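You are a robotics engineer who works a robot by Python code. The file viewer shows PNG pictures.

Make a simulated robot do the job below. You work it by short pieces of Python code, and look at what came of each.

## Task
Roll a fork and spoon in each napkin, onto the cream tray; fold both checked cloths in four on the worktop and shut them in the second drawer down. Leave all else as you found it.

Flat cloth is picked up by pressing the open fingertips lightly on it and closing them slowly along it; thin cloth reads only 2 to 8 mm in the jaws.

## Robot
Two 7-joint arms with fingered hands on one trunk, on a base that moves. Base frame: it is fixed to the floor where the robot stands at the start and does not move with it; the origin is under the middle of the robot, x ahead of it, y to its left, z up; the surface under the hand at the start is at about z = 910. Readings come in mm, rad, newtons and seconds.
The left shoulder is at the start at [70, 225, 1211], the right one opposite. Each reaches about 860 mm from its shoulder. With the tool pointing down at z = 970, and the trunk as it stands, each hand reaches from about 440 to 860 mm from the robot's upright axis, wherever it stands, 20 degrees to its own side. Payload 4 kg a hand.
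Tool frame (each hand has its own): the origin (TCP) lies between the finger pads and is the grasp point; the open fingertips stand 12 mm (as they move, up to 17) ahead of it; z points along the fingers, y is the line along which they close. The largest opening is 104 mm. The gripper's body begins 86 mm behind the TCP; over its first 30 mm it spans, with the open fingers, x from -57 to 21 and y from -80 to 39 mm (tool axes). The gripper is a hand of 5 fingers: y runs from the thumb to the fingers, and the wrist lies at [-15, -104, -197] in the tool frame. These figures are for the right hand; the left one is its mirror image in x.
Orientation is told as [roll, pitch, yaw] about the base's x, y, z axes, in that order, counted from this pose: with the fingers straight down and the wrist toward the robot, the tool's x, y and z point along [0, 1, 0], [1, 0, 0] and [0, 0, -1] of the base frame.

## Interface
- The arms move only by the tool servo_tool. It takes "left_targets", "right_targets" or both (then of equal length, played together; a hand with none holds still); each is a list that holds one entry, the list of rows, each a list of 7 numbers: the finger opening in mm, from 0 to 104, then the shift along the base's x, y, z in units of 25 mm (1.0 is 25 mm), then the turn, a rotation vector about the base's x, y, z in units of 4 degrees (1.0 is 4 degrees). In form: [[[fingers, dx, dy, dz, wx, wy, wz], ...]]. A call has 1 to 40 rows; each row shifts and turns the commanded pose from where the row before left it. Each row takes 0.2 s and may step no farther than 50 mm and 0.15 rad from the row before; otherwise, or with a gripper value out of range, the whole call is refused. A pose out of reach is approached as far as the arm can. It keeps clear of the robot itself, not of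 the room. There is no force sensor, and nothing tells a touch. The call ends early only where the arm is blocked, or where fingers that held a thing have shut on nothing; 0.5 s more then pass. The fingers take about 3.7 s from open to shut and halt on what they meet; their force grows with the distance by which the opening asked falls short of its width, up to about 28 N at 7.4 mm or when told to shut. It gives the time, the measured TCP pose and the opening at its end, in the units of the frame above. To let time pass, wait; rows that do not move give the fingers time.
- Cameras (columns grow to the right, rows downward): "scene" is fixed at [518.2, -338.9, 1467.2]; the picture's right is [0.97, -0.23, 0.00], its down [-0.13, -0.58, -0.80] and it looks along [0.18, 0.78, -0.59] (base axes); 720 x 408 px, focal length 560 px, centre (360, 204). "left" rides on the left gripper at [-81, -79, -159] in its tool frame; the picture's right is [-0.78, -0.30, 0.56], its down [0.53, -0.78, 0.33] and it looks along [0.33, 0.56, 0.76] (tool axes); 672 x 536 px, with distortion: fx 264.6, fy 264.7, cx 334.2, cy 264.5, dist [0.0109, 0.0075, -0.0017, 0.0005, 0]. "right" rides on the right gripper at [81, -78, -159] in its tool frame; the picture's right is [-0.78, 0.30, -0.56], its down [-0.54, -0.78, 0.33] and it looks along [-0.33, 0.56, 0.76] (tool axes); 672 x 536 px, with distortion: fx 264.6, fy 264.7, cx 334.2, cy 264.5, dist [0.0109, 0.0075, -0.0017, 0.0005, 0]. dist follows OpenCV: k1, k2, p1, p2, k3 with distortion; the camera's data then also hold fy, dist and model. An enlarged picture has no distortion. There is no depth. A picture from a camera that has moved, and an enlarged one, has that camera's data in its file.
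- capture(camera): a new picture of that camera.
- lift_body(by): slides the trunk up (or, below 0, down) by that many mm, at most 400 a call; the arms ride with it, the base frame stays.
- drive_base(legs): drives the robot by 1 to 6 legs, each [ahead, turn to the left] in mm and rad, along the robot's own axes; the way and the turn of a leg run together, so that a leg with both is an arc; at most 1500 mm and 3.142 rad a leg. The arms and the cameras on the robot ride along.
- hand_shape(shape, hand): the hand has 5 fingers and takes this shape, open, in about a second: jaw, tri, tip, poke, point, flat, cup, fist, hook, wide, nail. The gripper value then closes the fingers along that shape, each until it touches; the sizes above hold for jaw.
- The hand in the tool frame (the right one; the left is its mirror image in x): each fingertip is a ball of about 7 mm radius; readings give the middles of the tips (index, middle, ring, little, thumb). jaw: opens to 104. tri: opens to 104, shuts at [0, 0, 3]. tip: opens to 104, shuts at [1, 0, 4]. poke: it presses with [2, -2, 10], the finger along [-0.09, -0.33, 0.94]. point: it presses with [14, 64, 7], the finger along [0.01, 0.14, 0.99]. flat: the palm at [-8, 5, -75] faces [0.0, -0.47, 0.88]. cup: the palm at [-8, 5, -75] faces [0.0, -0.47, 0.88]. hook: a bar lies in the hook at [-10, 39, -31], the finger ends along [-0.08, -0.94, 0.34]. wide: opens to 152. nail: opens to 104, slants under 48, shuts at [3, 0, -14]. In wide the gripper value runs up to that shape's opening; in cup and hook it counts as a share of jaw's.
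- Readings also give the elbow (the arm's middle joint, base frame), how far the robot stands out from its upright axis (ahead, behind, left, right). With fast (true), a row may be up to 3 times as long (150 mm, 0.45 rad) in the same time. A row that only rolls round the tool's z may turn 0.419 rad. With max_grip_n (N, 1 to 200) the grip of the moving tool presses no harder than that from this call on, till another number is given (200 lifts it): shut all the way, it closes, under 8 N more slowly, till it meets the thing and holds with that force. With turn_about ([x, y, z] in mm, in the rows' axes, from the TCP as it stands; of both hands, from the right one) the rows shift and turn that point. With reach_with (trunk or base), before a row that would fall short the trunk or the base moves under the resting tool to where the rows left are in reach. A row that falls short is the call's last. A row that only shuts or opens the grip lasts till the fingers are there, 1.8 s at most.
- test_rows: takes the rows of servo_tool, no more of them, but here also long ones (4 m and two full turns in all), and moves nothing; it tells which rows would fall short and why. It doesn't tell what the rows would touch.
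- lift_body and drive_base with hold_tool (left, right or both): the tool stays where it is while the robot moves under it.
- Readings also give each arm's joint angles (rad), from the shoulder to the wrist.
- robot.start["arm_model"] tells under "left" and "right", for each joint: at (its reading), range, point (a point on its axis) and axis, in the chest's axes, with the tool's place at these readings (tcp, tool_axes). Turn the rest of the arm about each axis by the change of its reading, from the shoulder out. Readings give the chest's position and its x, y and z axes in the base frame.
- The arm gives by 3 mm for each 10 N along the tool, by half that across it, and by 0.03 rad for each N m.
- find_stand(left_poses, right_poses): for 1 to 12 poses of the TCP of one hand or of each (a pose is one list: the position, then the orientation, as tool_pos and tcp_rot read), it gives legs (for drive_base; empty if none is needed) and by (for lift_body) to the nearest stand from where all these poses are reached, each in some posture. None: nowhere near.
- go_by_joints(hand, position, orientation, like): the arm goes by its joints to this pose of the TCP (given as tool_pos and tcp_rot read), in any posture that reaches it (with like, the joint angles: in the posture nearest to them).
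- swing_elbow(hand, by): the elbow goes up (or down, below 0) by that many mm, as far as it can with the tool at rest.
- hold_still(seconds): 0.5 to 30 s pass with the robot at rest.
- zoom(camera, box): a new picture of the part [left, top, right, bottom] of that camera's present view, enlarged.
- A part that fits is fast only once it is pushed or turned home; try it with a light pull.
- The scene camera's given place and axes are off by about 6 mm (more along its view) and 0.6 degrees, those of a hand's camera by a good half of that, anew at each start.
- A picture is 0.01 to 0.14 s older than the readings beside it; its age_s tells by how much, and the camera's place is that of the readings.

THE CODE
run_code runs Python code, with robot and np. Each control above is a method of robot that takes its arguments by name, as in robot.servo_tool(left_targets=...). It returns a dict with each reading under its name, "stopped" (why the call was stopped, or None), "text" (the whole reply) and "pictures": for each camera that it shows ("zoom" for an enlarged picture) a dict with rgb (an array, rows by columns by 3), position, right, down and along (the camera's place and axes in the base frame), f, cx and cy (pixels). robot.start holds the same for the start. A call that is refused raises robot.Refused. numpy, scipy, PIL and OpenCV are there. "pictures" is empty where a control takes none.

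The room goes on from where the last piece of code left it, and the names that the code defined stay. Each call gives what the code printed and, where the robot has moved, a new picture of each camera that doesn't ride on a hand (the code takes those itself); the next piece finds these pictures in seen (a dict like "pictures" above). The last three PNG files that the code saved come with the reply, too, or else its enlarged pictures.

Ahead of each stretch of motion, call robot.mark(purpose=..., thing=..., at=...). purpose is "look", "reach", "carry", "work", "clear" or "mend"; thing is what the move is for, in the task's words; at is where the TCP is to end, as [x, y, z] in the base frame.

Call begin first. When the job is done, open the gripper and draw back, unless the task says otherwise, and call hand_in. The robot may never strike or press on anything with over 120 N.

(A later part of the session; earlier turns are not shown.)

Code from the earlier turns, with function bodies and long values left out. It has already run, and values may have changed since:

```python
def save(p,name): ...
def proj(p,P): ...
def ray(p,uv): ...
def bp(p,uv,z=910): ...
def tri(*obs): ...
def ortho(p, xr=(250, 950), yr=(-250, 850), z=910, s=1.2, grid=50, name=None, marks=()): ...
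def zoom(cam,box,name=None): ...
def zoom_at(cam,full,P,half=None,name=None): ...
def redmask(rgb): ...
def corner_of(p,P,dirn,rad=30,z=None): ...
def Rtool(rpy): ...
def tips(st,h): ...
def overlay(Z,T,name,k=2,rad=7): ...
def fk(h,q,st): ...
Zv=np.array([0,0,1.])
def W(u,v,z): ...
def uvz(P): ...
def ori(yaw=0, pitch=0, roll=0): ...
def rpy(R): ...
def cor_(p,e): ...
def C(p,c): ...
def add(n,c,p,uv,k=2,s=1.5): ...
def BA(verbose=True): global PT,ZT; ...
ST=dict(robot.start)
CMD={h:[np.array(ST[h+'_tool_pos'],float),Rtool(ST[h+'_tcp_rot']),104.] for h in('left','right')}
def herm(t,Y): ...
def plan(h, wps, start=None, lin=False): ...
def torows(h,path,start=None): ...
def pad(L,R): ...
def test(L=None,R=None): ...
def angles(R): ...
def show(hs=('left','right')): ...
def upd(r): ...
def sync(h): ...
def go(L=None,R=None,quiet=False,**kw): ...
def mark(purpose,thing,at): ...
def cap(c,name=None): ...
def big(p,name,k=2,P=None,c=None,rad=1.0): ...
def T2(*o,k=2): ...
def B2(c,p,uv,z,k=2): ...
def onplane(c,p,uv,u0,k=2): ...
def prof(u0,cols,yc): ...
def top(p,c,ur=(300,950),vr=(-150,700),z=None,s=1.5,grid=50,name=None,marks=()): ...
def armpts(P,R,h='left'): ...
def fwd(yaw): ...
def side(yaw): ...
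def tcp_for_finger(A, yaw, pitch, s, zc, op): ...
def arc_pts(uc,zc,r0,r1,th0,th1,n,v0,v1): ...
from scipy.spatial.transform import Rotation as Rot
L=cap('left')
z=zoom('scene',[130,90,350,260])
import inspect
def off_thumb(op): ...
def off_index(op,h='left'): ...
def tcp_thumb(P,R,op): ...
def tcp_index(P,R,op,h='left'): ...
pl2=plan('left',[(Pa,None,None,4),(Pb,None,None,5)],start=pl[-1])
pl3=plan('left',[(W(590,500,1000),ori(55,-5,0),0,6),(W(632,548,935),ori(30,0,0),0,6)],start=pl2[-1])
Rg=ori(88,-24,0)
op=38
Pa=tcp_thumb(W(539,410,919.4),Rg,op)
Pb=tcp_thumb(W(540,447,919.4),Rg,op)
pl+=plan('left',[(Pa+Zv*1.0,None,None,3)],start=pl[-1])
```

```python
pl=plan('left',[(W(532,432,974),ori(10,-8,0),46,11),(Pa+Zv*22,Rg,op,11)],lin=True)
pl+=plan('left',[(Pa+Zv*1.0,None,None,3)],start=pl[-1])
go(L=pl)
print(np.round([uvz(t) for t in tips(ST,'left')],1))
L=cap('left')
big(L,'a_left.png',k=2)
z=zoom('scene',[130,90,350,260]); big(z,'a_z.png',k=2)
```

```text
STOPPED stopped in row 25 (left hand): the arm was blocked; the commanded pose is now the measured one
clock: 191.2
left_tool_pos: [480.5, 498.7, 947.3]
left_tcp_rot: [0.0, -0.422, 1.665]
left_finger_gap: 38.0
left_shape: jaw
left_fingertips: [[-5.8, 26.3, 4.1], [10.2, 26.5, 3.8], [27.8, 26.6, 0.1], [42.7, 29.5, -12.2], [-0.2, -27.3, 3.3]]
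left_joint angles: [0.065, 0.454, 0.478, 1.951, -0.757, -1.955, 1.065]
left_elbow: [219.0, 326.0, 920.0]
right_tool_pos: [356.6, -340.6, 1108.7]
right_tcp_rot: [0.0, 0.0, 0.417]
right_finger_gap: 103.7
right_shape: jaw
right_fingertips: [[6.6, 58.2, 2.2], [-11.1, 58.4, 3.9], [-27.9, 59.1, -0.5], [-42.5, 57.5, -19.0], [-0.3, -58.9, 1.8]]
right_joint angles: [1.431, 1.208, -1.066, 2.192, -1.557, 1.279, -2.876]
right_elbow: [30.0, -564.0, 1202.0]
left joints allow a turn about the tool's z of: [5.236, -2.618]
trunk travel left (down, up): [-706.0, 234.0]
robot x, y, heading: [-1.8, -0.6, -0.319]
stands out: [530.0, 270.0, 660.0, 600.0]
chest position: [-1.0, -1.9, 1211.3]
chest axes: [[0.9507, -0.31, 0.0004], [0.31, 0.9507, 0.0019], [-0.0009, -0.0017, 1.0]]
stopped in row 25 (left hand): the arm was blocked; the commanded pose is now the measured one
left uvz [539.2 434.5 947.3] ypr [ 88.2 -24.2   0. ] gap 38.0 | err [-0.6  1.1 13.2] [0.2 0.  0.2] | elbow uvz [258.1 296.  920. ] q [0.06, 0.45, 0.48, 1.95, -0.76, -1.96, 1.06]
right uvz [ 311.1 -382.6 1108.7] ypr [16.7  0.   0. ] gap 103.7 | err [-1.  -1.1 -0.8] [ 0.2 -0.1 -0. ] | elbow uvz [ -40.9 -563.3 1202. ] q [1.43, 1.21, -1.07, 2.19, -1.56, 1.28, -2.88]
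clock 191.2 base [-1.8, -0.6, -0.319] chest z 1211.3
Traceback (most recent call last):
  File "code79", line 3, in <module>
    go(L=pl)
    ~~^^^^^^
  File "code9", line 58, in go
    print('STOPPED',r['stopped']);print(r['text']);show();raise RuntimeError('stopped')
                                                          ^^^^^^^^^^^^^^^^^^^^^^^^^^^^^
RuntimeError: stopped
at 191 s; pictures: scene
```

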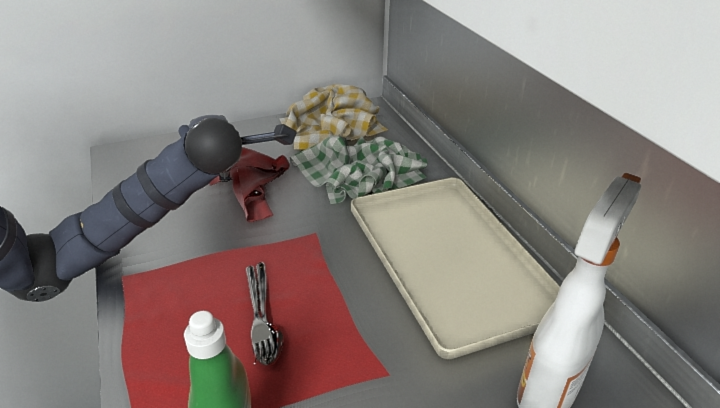

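```python
sync('left'); CMD['left'][2]=38
am=robot.start['arm_model']
for h in ('left','right'):
    print(h,{k:v for k,v in am[h].items() if k!='joints'} if isinstance(am[h],dict) else '')
    try:
        for j in am[h]['joints']: print(j)
    except Exception as e: print(am[h])
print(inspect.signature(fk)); 
print(fk('left',ST['left_joint angles'],ST))
```

```text
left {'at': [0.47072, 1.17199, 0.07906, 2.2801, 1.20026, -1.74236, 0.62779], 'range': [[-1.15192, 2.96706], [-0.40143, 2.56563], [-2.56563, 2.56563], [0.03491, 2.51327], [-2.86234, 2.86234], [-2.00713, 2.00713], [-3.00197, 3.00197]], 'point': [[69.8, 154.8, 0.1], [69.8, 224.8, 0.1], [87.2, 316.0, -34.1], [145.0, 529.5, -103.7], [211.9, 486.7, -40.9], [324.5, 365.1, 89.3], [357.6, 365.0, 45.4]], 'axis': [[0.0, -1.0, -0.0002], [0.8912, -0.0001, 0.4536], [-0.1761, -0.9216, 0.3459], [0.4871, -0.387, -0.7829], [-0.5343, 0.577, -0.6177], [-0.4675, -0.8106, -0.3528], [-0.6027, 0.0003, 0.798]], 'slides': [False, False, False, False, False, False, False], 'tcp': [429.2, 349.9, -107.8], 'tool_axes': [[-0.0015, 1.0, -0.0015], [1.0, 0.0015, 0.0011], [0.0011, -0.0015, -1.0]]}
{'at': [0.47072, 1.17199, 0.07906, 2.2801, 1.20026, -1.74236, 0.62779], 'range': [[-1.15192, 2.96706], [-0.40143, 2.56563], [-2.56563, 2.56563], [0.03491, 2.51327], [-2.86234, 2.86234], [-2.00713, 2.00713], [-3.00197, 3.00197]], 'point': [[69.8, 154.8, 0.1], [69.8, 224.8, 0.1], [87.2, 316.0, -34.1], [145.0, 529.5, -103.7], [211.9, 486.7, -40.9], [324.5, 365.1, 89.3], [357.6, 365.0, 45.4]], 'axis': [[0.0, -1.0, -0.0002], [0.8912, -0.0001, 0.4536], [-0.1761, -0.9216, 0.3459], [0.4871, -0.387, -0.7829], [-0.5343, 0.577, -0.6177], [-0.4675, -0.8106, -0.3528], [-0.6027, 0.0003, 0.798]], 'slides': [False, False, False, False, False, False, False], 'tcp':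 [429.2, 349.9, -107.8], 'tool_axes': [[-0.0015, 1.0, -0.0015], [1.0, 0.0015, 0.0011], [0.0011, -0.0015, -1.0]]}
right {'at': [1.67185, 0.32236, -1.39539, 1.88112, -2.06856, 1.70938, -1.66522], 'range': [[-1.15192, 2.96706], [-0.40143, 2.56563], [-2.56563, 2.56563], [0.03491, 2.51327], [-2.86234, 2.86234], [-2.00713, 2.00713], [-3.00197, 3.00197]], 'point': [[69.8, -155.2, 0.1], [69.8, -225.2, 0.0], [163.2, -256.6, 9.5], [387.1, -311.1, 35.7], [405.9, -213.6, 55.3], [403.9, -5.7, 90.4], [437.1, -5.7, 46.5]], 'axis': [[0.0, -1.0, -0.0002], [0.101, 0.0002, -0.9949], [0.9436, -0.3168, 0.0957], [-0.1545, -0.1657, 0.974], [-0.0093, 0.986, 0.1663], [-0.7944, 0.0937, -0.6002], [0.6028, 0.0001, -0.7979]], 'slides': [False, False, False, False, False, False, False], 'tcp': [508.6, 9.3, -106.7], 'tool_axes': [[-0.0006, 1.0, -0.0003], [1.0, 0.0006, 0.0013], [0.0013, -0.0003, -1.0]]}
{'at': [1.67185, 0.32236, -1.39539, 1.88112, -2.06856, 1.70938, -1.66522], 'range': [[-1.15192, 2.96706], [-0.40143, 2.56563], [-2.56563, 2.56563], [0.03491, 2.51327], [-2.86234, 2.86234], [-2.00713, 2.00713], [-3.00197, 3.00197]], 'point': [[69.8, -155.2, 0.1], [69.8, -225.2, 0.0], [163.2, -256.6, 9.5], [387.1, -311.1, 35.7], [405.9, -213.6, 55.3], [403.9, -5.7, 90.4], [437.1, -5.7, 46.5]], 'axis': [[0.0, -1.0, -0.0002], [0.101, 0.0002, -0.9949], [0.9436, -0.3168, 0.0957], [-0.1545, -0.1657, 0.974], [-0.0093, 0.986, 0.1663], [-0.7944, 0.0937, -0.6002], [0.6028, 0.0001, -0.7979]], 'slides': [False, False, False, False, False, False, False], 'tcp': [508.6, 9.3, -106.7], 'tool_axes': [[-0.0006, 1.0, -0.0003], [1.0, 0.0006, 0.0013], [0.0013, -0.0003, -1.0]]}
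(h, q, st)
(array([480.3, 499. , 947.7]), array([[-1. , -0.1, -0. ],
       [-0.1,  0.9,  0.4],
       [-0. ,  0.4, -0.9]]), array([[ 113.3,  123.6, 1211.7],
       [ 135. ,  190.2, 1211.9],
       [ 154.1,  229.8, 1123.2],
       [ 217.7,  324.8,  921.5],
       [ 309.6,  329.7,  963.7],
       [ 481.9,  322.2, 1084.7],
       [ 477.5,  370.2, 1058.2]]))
at 191 s; pictures: none, as the robot has not moved
```

```python
RNG=np.array(am['left']['range'])
def _err(h,q,P,R,st):
    p,Rr,pts=fk(h,q,st)
    return np.r_[(P-p)/200.0,Rot.from_matrix(R@Rr.T).as_rotvec()],pts
def _jac(h,q,P,R,st):
    e0,pts=_err(h,q,P,R,st); J=np.zeros((6,7))
    for i in range(7):
        dq=q.copy(); dq[i]+=1e-4
        J[:,i]=(e0-_err(h,dq,P,R,st)[0])/1e-4
    return e0,J,pts
def ik(h,q,P,R,st=None,it=40):
    st=st or ST; q=np.array(q,float)
    for _ in range(it):
        e,J,pts=_jac(h,q,P,R,st)
        if np.linalg.norm(e)<2e-4: break
        dq=J.T@np.linalg.solve(J@J.T+1e-4*np.eye(6),e)
        n=np.abs(dq).max(); q=q+dq*min(1,0.3/n)
    return q,np.linalg.norm(e)
def selfmotion(h,P,R,q0=None,st=None,n=45,step=0.12):
    st=st or ST
    q0,e=ik(h,q0 if q0 is not None else st[h+'_joint angles'],P,R,st,it=80)
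    out=[]
    if e>2e-3: return out
    for sg in (1,-1):
        q=q0.copy(); prev=None; lst=[]
        for k in range(n):
            e,J,pts=_jac(h,q,P,R,st)
            nv=np.linalg.svd(J)[2][-1]
            if prev is None: nv=nv*sg*np.sign(nv[2] or 1)
            elif nv@prev<0: nv=-nv
            prev=nv
            mar=np.minimum(q-RNG[:,0],RNG[:,1]-q)
            lst.append((q.copy(),pts.copy(),mar.min(),int(mar.argmin())))
            q,e=ik(h,q+step*nv,P,R,st,it=6)
        out=lst[::-1]+out if sg==1 else out+lst[1:]
    return out
def psm(h,P,R,q0=None,st=None,every=3,lim=-0.15):
    for q,pts,m,j in selfmotion(h,P,R,q0,st)[::every]:
        if m>lim: print('elbow',np.round(uvz(pts[3]),0),'q',np.round(q,2),'margin %.2f j%d'%(m,j+1))
psm('left',CMD['left'][0],CMD['left'][1])
print(); psm('left',Pa,Rg)
```

```text
elbow [ 437.   -5. 1226.] q [ 1.6 -0.2  2.1  1.9 -2.8 -0.2  1.4] margin 0.08 j5
elbow [ 433.  -11. 1213.] q [ 1.6 -0.2  2.   1.9 -2.5 -0.2  1.2] margin 0.20 j2
elbow [ 428.  -17. 1194.] q [ 1.5 -0.2  2.   1.9 -2.2 -0.2  1. ] margin 0.18 j2
elbow [ 420.  -24. 1165.] q [ 1.4 -0.3  1.9  1.9 -2.  -0.3  0.8] margin 0.14 j2
elbow [ 405.  -28. 1121.] q [ 1.3 -0.3  1.7  1.9 -1.8 -0.5  0.6] margin 0.11 j2
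elbow [ 385.  -21. 1070.] q [ 1.1 -0.3  1.5  1.9 -1.6 -0.7  0.6] margin 0.10 j2
elbow [ 363.   -2. 1019.] q [ 0.9 -0.3  1.3  1.9 -1.5 -0.9  0.6] margin 0.13 j2
elbow [339.  31. 974.] q [ 0.7 -0.2  1.1  1.9 -1.4 -1.1  0.6] margin 0.19 j2
elbow [315.  76. 937.] q [ 0.6 -0.1  1.   1.9 -1.3 -1.3  0.7] margin 0.29 j2
elbow [293. 131. 913.] q [ 0.4  0.   0.8  1.9 -1.2 -1.5  0.7] margin 0.42 j2
elbow [275. 193. 903.] q [ 0.3  0.2  0.7  1.9 -1.  -1.7  0.8] margin 0.33 j6
elbow [262. 255. 910.] q [ 0.1  0.3  0.6  1.9 -0.9 -1.9  1. ] margin 0.15 j6
elbow [255. 313. 929.] q [ 0.   0.5  0.5  1.9 -0.7 -2.   1.1] margin 0.01 j6
elbow [254. 362. 959.] q [-0.1  0.7  0.4  1.9 -0.5 -2.1  1.3] margin -0.10 j6
elbow [ 290.  464. 1130.] q [-0.3  1.3  0.1  1.9  0.4 -2.1  2.1] margin -0.13 j6
elbow [ 308.  465. 1182.] q [-0.3  1.5 -0.   1.9  0.6 -2.   2.3] margin -0.04 j6
elbow [ 314.  463. 1200.] q [-0.2  1.6 -0.2  1.9  0.7 -2.   2.4] margin -0.00 j6
elbow [ 315.  462. 1202.] q [ 0.1  1.6 -0.5  1.9  0.7 -2.   2.4] margin 0.00 j6
elbow [ 316.  462. 1203.] q [ 0.3  1.6 -0.8  1.9  0.7 -2.   2.4] margin 0.01 j6
elbow [ 316.  462. 1203.] q [ 0.6  1.6 -1.   1.9  0.7 -2.   2.4] margin 0.01 j6
elbow [ 316.  462. 1204.] q [ 0.8  1.6 -1.3  1.9  0.7 -2.   2.4] margin 0.01 j6
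elbow [ 316.  462. 1204.] q [ 1.1  1.6 -1.5  1.9  0.7 -2.   2.4] margin 0.01 j6
elbow [ 316.  462. 1204.] q [ 1.4  1.6 -1.8  1.9  0.7 -2.   2.4] margin 0.01 j6
elbow [ 316.  462. 1204.] q [ 1.6  1.6 -2.   1.9  0.7 -2.   2.4] margin 0.01 j6

elbow [ 438.   -4. 1216.] q [ 1.6 -0.2  2.1  1.9 -2.8 -0.2  1.4] margin 0.08 j5
elbow [ 434.  -10. 1203.] q [ 1.6 -0.2  2.   1.9 -2.5 -0.2  1.2] margin 0.21 j2
elbow [ 429.  -16. 1185.] q [ 1.5 -0.2  2.   1.9 -2.3 -0.2  1. ] margin 0.18 j2
elbow [ 419.  -23. 1157.] q [ 1.4 -0.2  1.9  1.9 -2.  -0.3  0.8] margin 0.15 j2
elbow [ 404.  -27. 1115.] q [ 1.3 -0.3  1.7  1.9 -1.8 -0.5  0.7] margin 0.11 j2
elbow [ 383.  -21. 1065.] q [ 1.1 -0.3  1.6  1.9 -1.6 -0.7  0.6] margin 0.10 j2
elbow [ 359.   -2. 1015.] q [ 0.9 -0.3  1.4  1.9 -1.5 -0.8  0.6] margin 0.12 j2
elbow [334.  30. 971.] q [ 0.7 -0.2  1.2  1.9 -1.4 -1.1  0.7] margin 0.18 j2
elbow [309.  74. 935.] q [ 0.5 -0.1  1.   1.9 -1.3 -1.2  0.7] margin 0.28 j2
elbow [286. 129. 910.] q [ 0.4  0.   0.8  1.9 -1.2 -1.5  0.8] margin 0.40 j2
elbow [268. 190. 901.] q [ 0.2  0.1  0.7  1.9 -1.  -1.6  0.9] margin 0.36 j6
elbow [255. 252. 906.] q [ 0.1  0.3  0.6  1.9 -0.9 -1.8  1. ] margin 0.18 j6
elbow [249. 310. 926.] q [ 0.   0.5  0.4  1.9 -0.7 -2.   1.1] margin 0.03 j6
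elbow [249. 359. 955.] q [-0.1  0.7  0.3  1.9 -0.5 -2.1  1.3] margin -0.07 j6
elbow [253. 399. 991.] q [-0.1  0.8  0.3  1.9 -0.3 -2.1  1.5] margin -0.14 j6
elbow [ 290.  462. 1125.] q [-0.3  1.3  0.   1.9  0.4 -2.1  2.1] margin -0.11 j6
elbow [ 307.  463. 1170.] q [-0.2  1.5 -0.2  1.9  0.6 -2.   2.3] margin -0.03 j6
elbow [ 315.  462. 1187.] q [-0.   1.5 -0.4  1.9  0.6 -2.   2.4] margin 0.00 j6
elbow [ 317.  461. 1193.] q [ 0.2  1.5 -0.7  1.9  0.7 -2.   2.4] margin 0.02 j6
elbow [ 319.  460. 1196.] q [ 0.5  1.5 -0.9  1.9  0.7 -2.   2.4] margin 0.03 j6
elbow [ 319.  460. 1198.] q [ 0.7  1.6 -1.2  1.9  0.7 -2.   2.4] margin 0.03 j6
elbow [ 320.  459. 1200.] q [ 1.   1.6 -1.4  1.9  0.7 -2.   2.4] margin 0.03 j6
elbow [ 321.  459. 1201.] q [ 1.2  1.6 -1.7  1.9  0.7 -2.   2.4] margin 0.04 j6
elbow [ 322.  459. 1203.] q [ 1.5  1.6 -2.   1.9  0.7 -2.   2.4] margin 0.04 j6
elbow [ 323.  458. 1205.] q [ 1.8  1.5 -2.2  1.9  0.7 -2.   2.4] margin 0.05 j6
at 191 s; pictures: none, as the robot has not moved
```

```python
import copy
def st_lift(dz):
    s=dict(ST); 
    s['chest position']=list(np.array(ST['chest position'])+[0,0,dz]); return s
print([k for k in ST.keys()])
for dz in (100,160):
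    print('dz',dz); psm('left',Pa,Rg,st=st_lift(dz),every=4)
```

```text
['stopped', 'text', 'clock', 'left_tool_pos', 'left_tcp_rot', 'left_finger_gap', 'left_shape', 'left_fingertips', 'left_joint angles', 'left_elbow', 'right_tool_pos', 'right_tcp_rot', 'right_finger_gap', 'right_shape', 'right_fingertips', 'right_joint angles', 'right_elbow', 'trunk travel left (down, up)', 'robot x, y, heading', 'stands out', 'chest position', 'chest axes', 'pictures', 'arm_model', "right joints allow a turn about the tool's z of", "left joints allow a turn about the tool's z of", 'stopped in row 5 (left hand)', 'stopped in row 6 (left hand)', 'stopped in row 7 (left hand)', 'stopped in row 25 (left hand)']
dz 100
elbow [ 431.    5. 1228.] q [ 1.3 -0.2  2.1  1.7 -2.7 -0.2  1.6] margin 0.14 j5
elbow [ 419.   -2. 1208.] q [ 1.3 -0.2  2.   1.7 -2.4 -0.2  1.3] margin 0.21 j2
elbow [ 400.   -8. 1177.] q [ 1.2 -0.2  1.9  1.7 -2.  -0.3  1.1] margin 0.16 j2
elbow [ 367.   -7. 1128.] q [ 1.  -0.3  1.7  1.7 -1.7 -0.5  0.9] margin 0.12 j2
elbow [ 327.   14. 1075.] q [ 0.7 -0.3  1.4  1.7 -1.5 -0.8  0.9] margin 0.13 j2
elbow [ 286.   57. 1030.] q [ 0.5 -0.2  1.1  1.7 -1.4 -1.   0.9] margin 0.19 j2
elbow [251. 119. 999.] q [ 0.3 -0.1  0.9  1.7 -1.2 -1.3  1. ] margin 0.33 j2
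elbow [226. 194. 989.] q [ 0.1  0.1  0.7  1.7 -1.  -1.5  1.2] margin 0.48 j6
elbow [ 216.  271. 1002.] q [-0.   0.3  0.5  1.7 -0.8 -1.7  1.3] margin 0.28 j6
elbow [ 221.  340. 1034.] q [-0.1  0.6  0.3  1.7 -0.5 -1.9  1.6] margin 0.12 j6
elbow [ 239.  393. 1080.] q [-0.2  0.8  0.1  1.7 -0.2 -2.   1.8] margin 0.03 j6
elbow [ 265.  427. 1132.] q [-0.2  1.  -0.1  1.7  0.1 -2.   2. ] margin 0.01 j6
elbow [ 295.  443. 1182.] q [-0.1  1.2 -0.4  1.7  0.3 -2.   2.3] margin 0.04 j6
elbow [ 318.  445. 1218.] q [ 0.1  1.3 -0.7  1.7  0.5 -1.9  2.4] margin 0.10 j6
elbow [ 334.  442. 1240.] q [ 0.4  1.4 -1.1  1.7  0.6 -1.9  2.5] margin 0.14 j6
elbow [ 345.  438. 1255.] q [ 0.7  1.4 -1.4  1.7  0.6 -1.8  2.5] margin 0.18 j6
elbow [ 355.  433. 1269.] q [ 1.   1.4 -1.8  1.7  0.7 -1.8  2.6] margin 0.22 j6
elbow [ 367.  426. 1283.] q [ 1.4  1.4 -2.1  1.7  0.8 -1.7  2.6] margin 0.26 j6
elbow [ 383.  414. 1303.] q [ 1.6  1.3 -2.5  1.7  0.8 -1.7  2.7] margin 0.09 j3
dz 160
elbow [ 424.   21. 1247.] q [ 1.2 -0.1  2.1  1.6 -2.9 -0.2  1.9] margin -0.06 j5
elbow [ 410.   14. 1228.] q [ 1.1 -0.2  2.1  1.6 -2.6 -0.3  1.6] margin 0.24 j2
elbow [ 390.    8. 1203.] q [ 1.1 -0.2  1.9  1.6 -2.2 -0.3  1.4] margin 0.20 j2
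elbow [ 359.    9. 1166.] q [ 0.9 -0.2  1.7  1.6 -1.9 -0.5  1.2] margin 0.16 j2
elbow [ 318.   27. 1122.] q [ 0.7 -0.2  1.5  1.6 -1.6 -0.7  1.1] margin 0.15 j2
elbow [ 277.   64. 1083.] q [ 0.5 -0.2  1.2  1.6 -1.4 -0.9  1.1] margin 0.20 j2
elbow [ 241.  120. 1056.] q [ 0.3 -0.1  0.9  1.6 -1.2 -1.2  1.2] margin 0.32 j2
elbow [ 217.  189. 1047.] q [ 0.1  0.1  0.7  1.6 -1.  -1.4  1.3] margin 0.49 j2
elbow [ 208.  262. 1058.] q [-0.   0.3  0.4  1.6 -0.8 -1.6  1.5] margin 0.39 j6
elbow [ 216.  327. 1086.] q [-0.1  0.5  0.2  1.6 -0.5 -1.8  1.7] margin 0.24 j6
elbow [ 238.  378. 1126.] q [-0.1  0.7  0.   1.6 -0.3 -1.9  1.9] margin 0.15 j6
elbow [ 268.  411. 1172.] q [-0.1  0.9 -0.2  1.6  0.  -1.9  2.1] margin 0.12 j6
elbow [ 300.  425. 1214.] q [ 0.   1.1 -0.5  1.6  0.2 -1.9  2.3] margin 0.15 j6
elbow [ 326.  427. 1247.] q [ 0.2  1.2 -0.9  1.6  0.4 -1.8  2.5] margin 0.20 j6
elbow [ 347.  423. 1270.] q [ 0.5  1.3 -1.2  1.6  0.5 -1.8  2.6] margin 0.25 j6
elbow [ 365.  416. 1290.] q [ 0.8  1.3 -1.6  1.6  0.6 -1.7  2.6] margin 0.30 j6
elbow [ 382.  406. 1308.] q [ 1.1  1.2 -2.   1.6  0.7 -1.6  2.7] margin 0.29 j7
elbow [ 403.  389. 1328.] q [ 1.3  1.2 -2.3  1.6  0.8 -1.6  2.8] margin 0.21 j7
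elbow [ 430.  359. 1351.] q [ 1.6  1.1 -2.7  1.6  1.  -1.4  2.9] margin -0.11 j3
at 191 s; pictures: none, as the robot has not moved
```

```python
mark('mend','left forearm off the worktop edge',CMD['left'][0])
r=robot.lift_body(by=110,hold_tool='left'); print(r['stopped']); upd(r); sync('left'); sync('right'); CMD['left'][2]=38; CMD['right'][2]=104
show()
L=cap('left')
big(L,'a_left.png',k=2)
z=zoom('scene',[130,90,350,260]); big(z,'a_z.png',k=2)
```

```text
None
left uvz [541.  435.3 947. ] ypr [ 88.1 -24.1  -0. ] gap 38.0 | err [0. 0. 0.] [0. 0. 0.] | elbow uvz [ 218.2  274.8 1012. ] q [-0.02, 0.34, 0.45, 1.75, -0.77, -1.74, 1.33]
right uvz [ 312.7 -381.2 1219.6] ypr [16.7  0.1 -0.1] gap 103.7 | err [0. 0. 0.] [0. 0. 0.] | elbow uvz [ -39.9 -563.4 1312. ] q [1.43, 1.21, -1.06, 2.19, -1.56, 1.28, -2.88]
clock 193.6 base [-1.8, -0.6, -0.319] chest z 1320.9
at 194 s; pictures: scene, a_left.png, a_z.png
```

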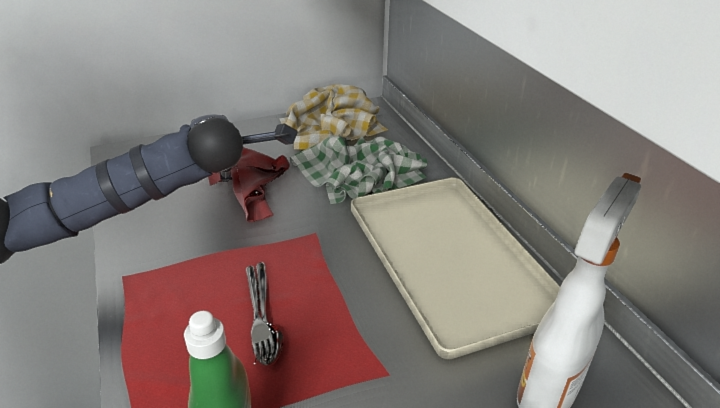

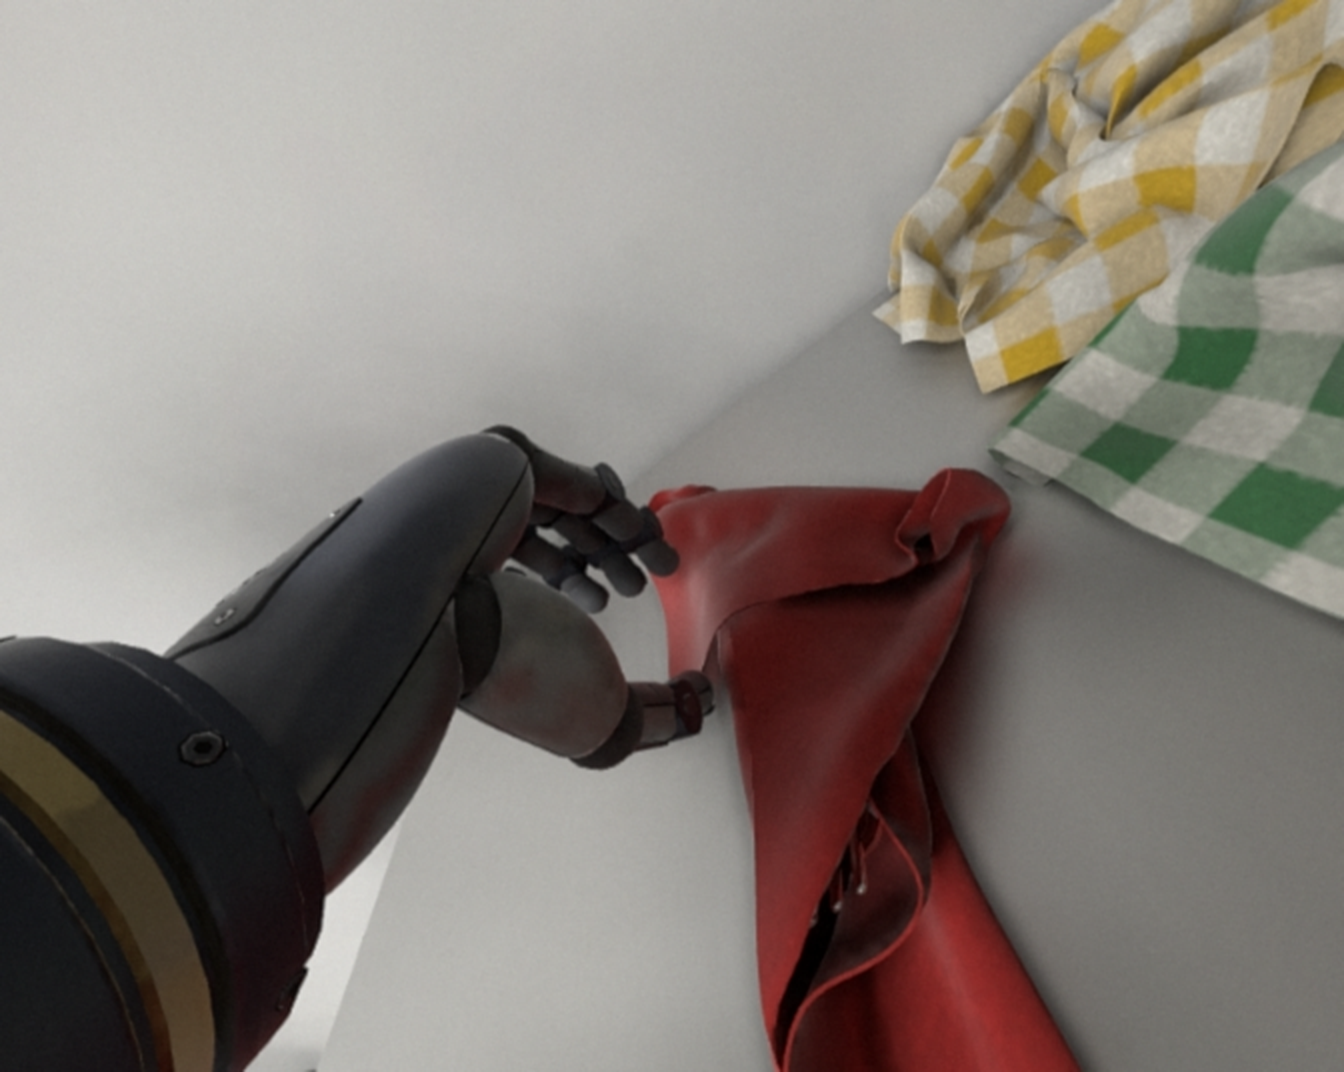

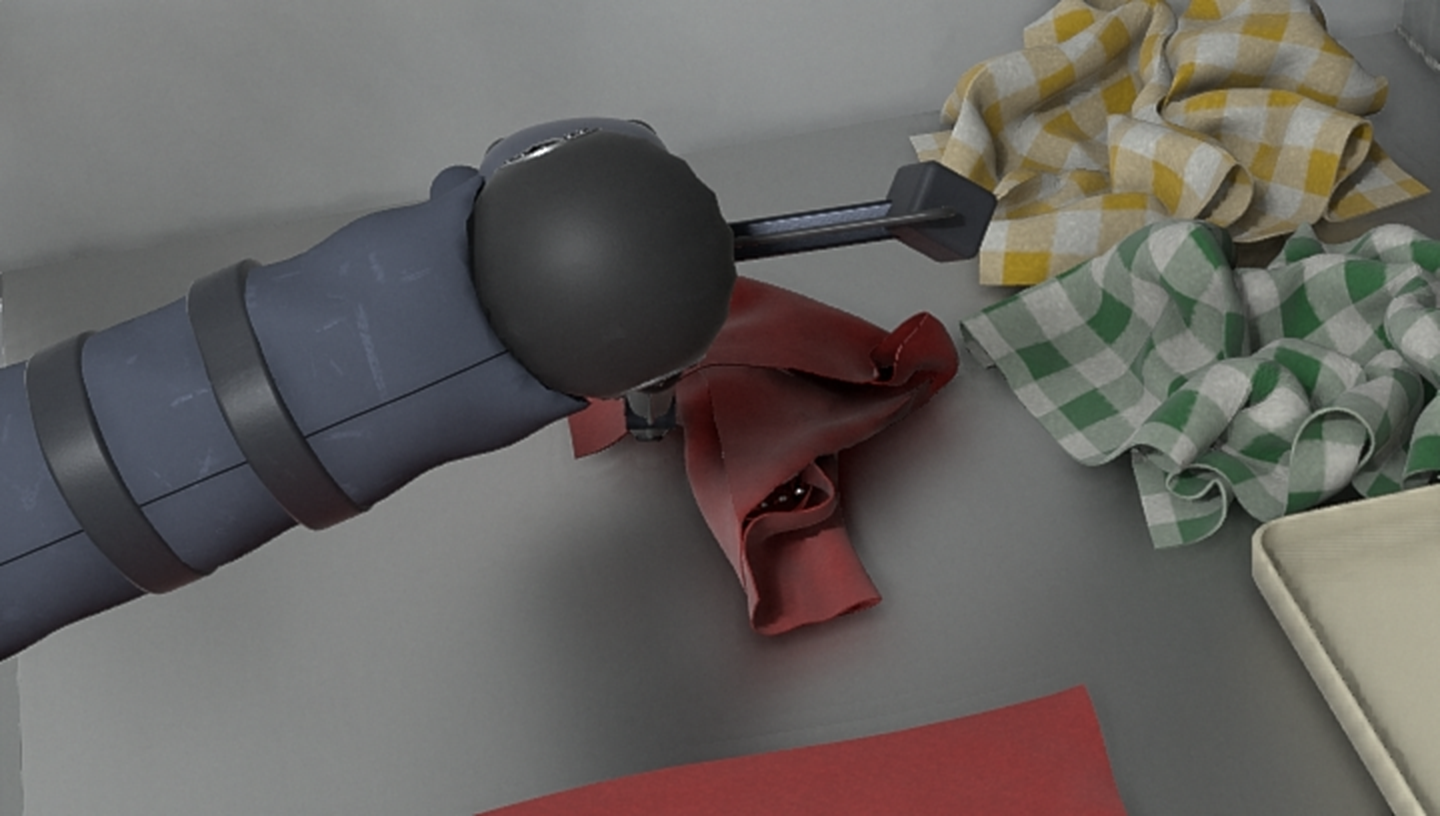

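```python
Pa=tcp_thumb(W(539,414,919.0),Rg,op); Pb=tcp_thumb(W(539,448,919.0),Rg,op)
mark('reach','napkin (left): folded-back left corner',Pb)
pl=plan('left',[(Pa,Rg,38,3)])
pl+=plan('left',[(Pb,None,None,5)],start=pl[-1])
go(L=pl)
print(np.round([uvz(t) for t in tips(ST,'left')],1))
L=cap('left')
big(L,'a_left.png',k=2)
zl=zoom('left',[260,230,440,400]); big(zl,'a_z.png',k=2)
```

```text
left uvz [539.5 471.3 932.7] ypr [ 88.1 -24.1  -0. ] gap 38.0 | err [-0.3 -0.1 -0. ] [0.1 0.  0.1] | elbow uvz [ 213.7  287.5 1015. ] q [-0.06, 0.36, 0.52, 1.69, -0.72, -1.65, 1.34]
clock 195.5 base [-1.8, -0.6, -0.319] chest z 1320.9
[[546.2 496.8 939.7]
 [530.2 497.4 940.1]
 [512.6 496.5 943.5]
 [497.6 494.7 955.9]
 [538.9 447.7 918.5]]
at 196 s; pictures: scene, a_left.png, a_z.png
```

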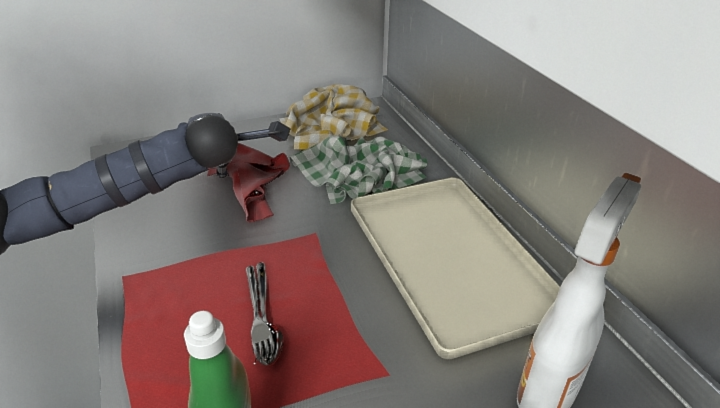

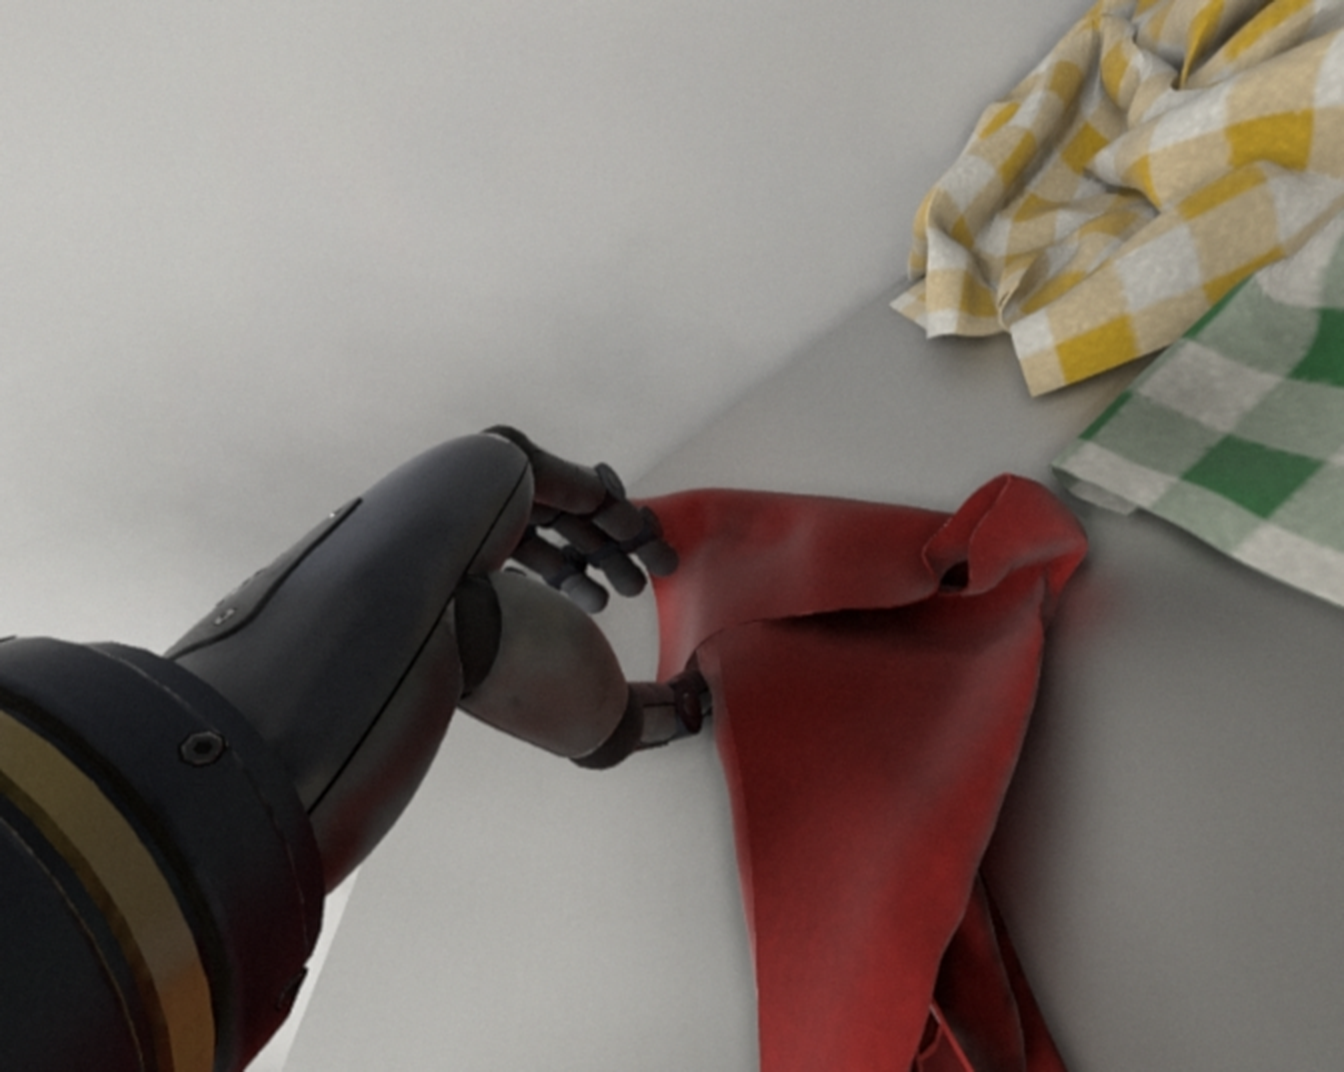

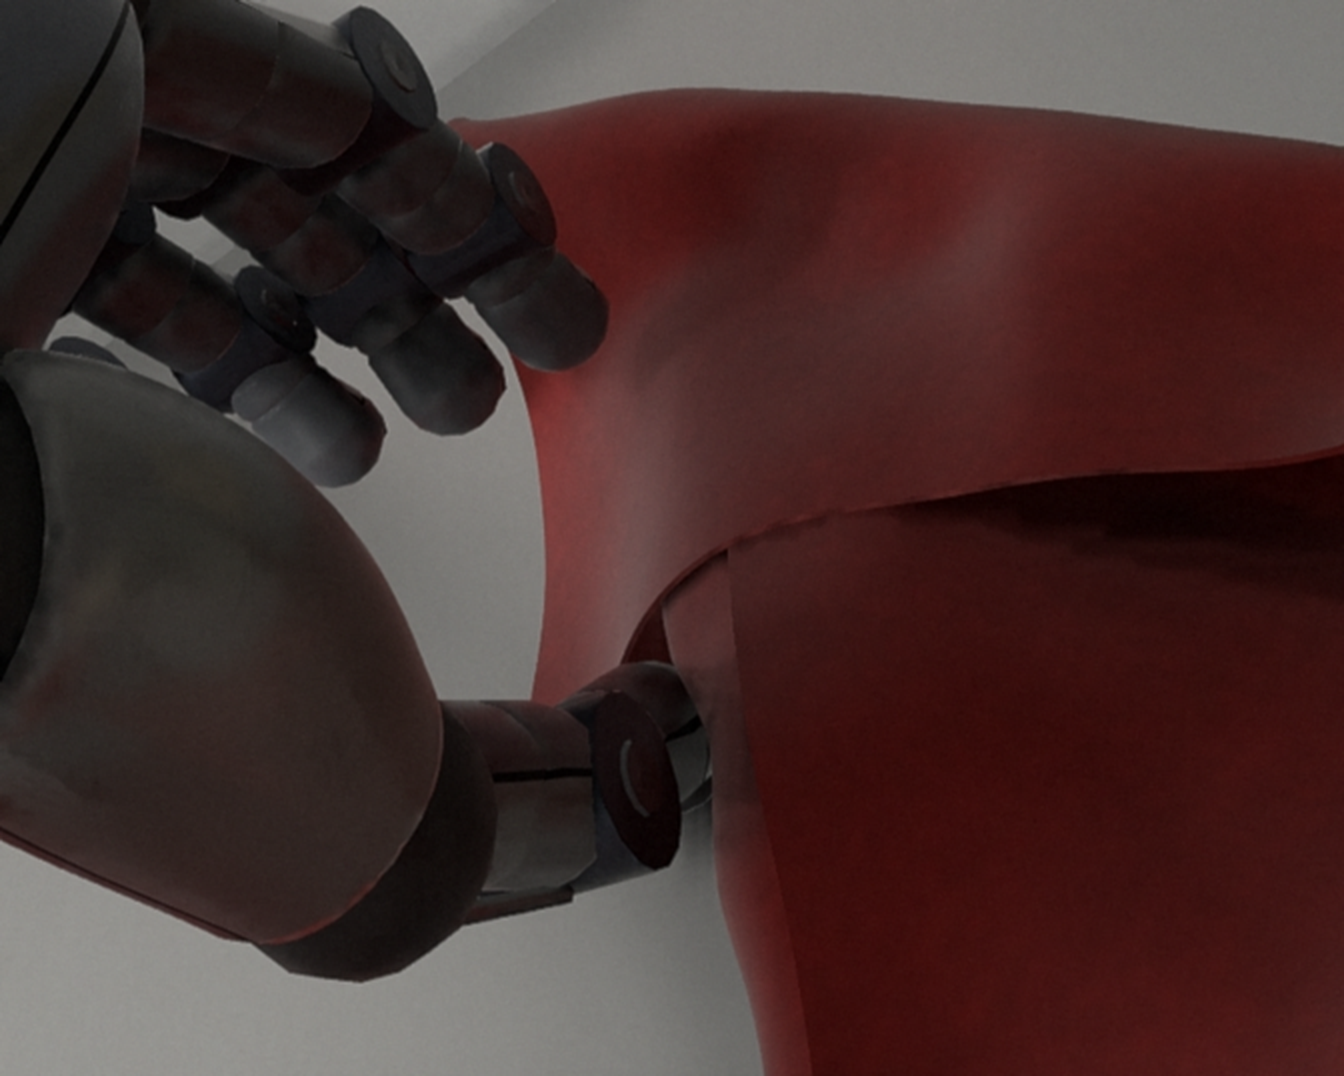

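```python
R1_=ori(99,0.8,0)
Pt=W(539,449,919.6)
P1=tcp_thumb(Pt,R1_,38); Pi=P1+R1_@off_index(38); print(uvz(Pi))
pl=[]
for t in (0.25,0.5,0.75,1.0):
    Rr=ori(88+11*t,-24+24.8*t,0); pl.append((tcp_thumb(Pt,Rr,38),Rr,38))
pl.append(pl[-1])
for o in (33,28,23,18,13):
    pl.append((tcp_index(Pi+Zv*(0.0 if o>20 else 1.0 if o>15 else 1.8),R1_,o),R1_,o))
Pe=tcp_index(Pi+Zv*2.0,R1_,6)
pl+=[(Pe,R1_,6),(Pe,R1_,0),(Pe,R1_,0)]
go(L=pl,max_grip_n=12)
print(np.round([uvz(t) for t in tips(ST,'left')],1))
L=cap('left')
big(L,'a_left.png',k=2)
zl=zoom('left',[260,230,440,400]); big(zl,'a_z.png',k=2)
```

```text
[536.6 502.3 917.8]
left uvz [531.6 491.6 924.4] ypr [98.9  0.7 -0.3] gap 15.0 | err [-0.7  0.1  0.4] [ 0.2 -0.2 -0.1] | elbow uvz [ 254.9  286.3 1026. ] q [0.08, 0.4, 0.81, 1.61, -0.4, -1.77, 1.2]
clock 199.1 base [-1.8, -0.6, -0.319] chest z 1321.4
[[536.2 503.5 920.9]
 [518.4 504.2 920.9]
 [501.7 498.7 923.4]
 [487.1 497.6 935.9]
 [534.1 483.7 923.8]]
at 200 s; pictures: scene, a_left.png, a_z.png
```

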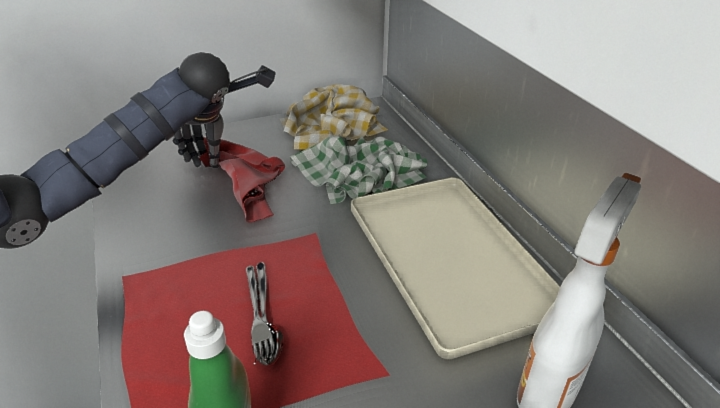

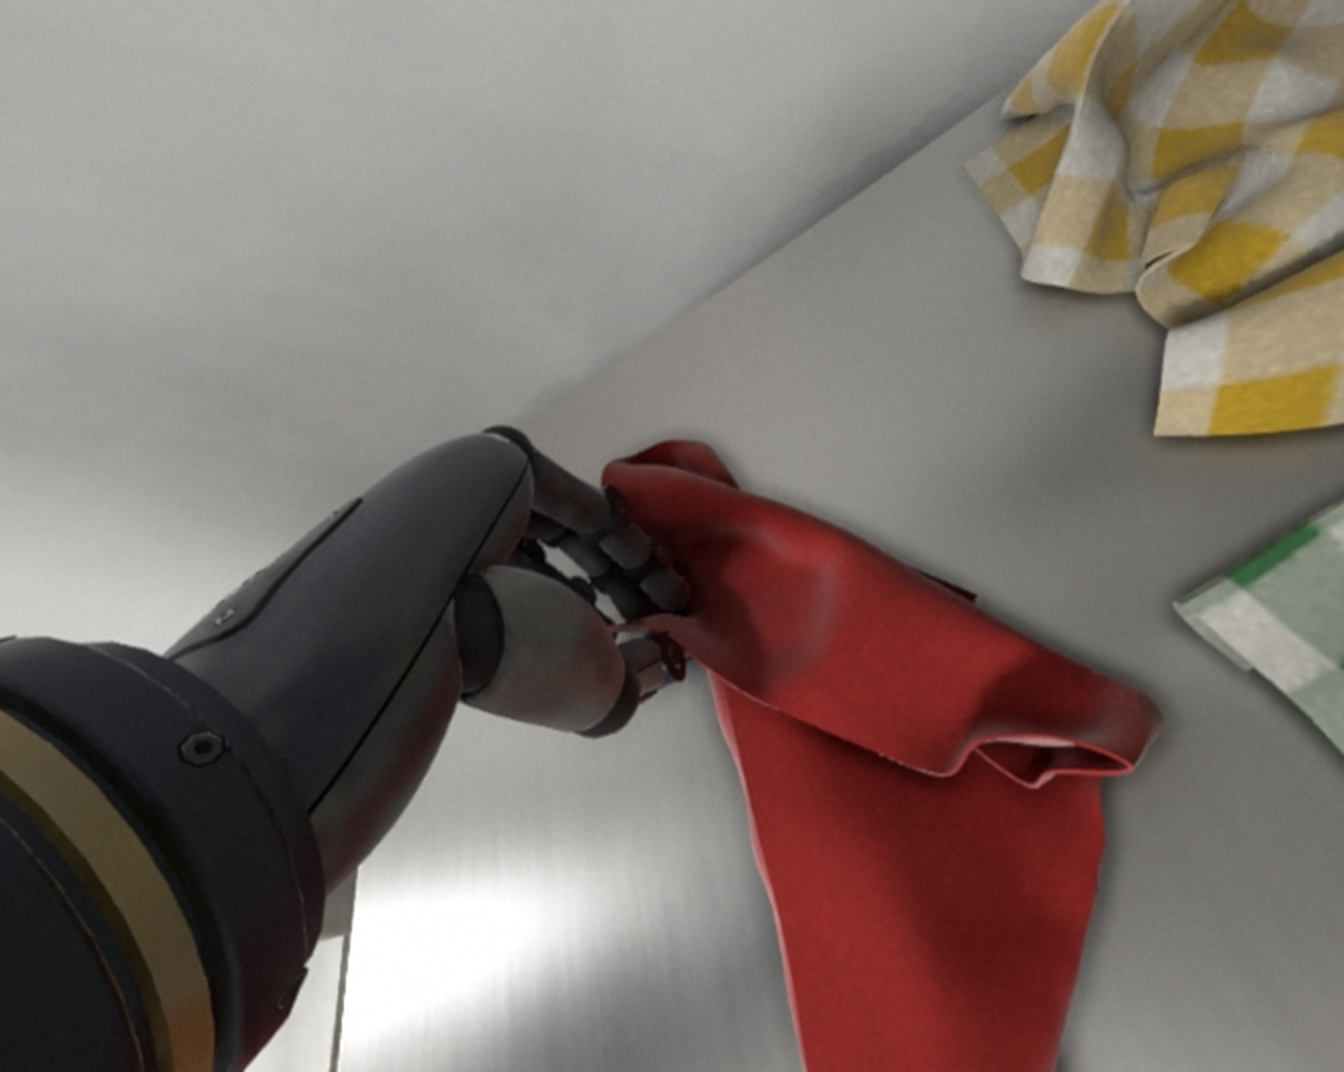

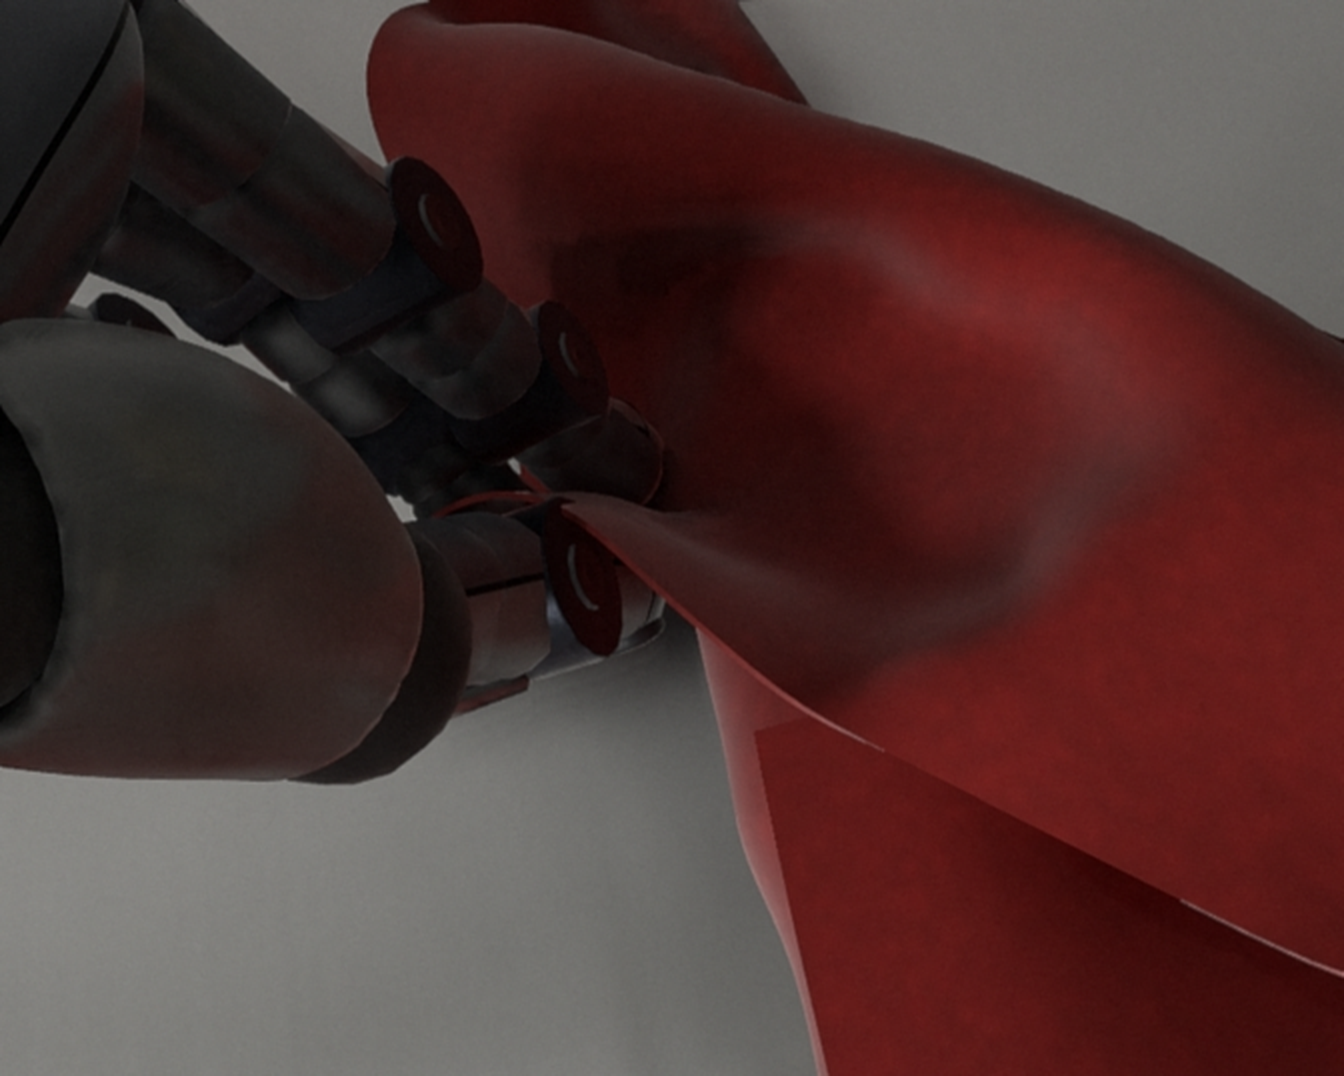

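```python
mark('work','napkin (left): turn the left corner over to the far side',W(603,548,932))
pl=plan('left',[(W(531,493,929),None,0,2),(W(534,497,940),ori(94,1,0),0,3)],lin=True)
go(L=pl)
print(np.round([uvz(t) for t in tips(ST,'left')],1))
zl=zoom('left',[260,230,440,400]); big(zl,'a_z.png',k=2)
pl=plan('left',[(W(548,510,962),ori(76,3,0),0,4),(W(578,533,962),ori(50,9,0),0,5),(W(603,547,934),ori(25,16,0),0,5)])
test(L=pl); psm('left',pl[-1][0],pl[-1][1],every=6); print(armpts(pl[-1][0],pl[-1][1],'left'))
```

```text
left uvz [533.7 497.  941.4] ypr [94.   1.1 -0.2] gap 0.0 | err [-0.3  0.   1.4] [-0.1 -0.2 -0. ] | elbow uvz [ 252.2  296.7 1029. ] q [0.06, 0.43, 0.83, 1.65, -0.35, -1.77, 1.11]
clock 201.5 base [-1.8, -0.6, -0.319] chest z 1321.4
[[541.6 502.  937.2]
 [522.6 501.2 936.4]
 [506.7 495.3 941.4]
 [490.8 496.6 953.5]
 [532.2 494.1 938.1]]
every row is in reach
elbow [ 389.  404. 1377.] q [ 2.2  1.2  2.6  1.1 -3.  -0.3 -0.5] margin -0.15 j5
elbow [ 417.  373. 1375.] q [ 2.   1.   2.5  1.1 -2.4 -0.4 -0.8] margin 0.01 j3
elbow [ 450.  328. 1352.] q [ 1.8  0.9  2.4  1.1 -1.9 -0.6 -1.1] margin 0.18 j3
elbow [ 472.  277. 1292.] q [ 1.5  0.7  2.1  1.1 -1.4 -0.9 -1.1] margin 0.43 j3
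elbow [ 460.  251. 1209.] q [ 1.1  0.6  1.8  1.1 -1.  -1.2 -1. ] margin 0.74 j3
elbow [ 417.  263. 1135.] q [ 0.8  0.6  1.5  1.1 -0.5 -1.4 -0.7] margin 0.61 j6
elbow [ 357.  309. 1094.] q [ 0.5  0.6  1.2  1.1 -0.1 -1.5 -0.4] margin 0.52 j6
elbow [ 300.  372. 1098.] q [ 0.1  0.8  0.9  1.1  0.4 -1.4 -0.1] margin 0.56 j6
elbow [ 263.  434. 1147.] q [-0.2  1.   0.7  1.1  0.8 -1.3  0.1] margin 0.74 j6
elbow [ 261.  473. 1226.] q [-0.5  1.2  0.5  1.1  1.2 -1.   0.3] margin 0.61 j1
elbow [ 284.  478. 1291.] q [-1.   1.4  0.5  1.1  1.6 -0.8  0.4] margin 0.13 j1
{'wrist': array([ 555.3,  541.3, 1152. ]), 'cam': array([ 609. ,  460.4, 1108.3])}
at 202 s; pictures: scene, a_z.png
```

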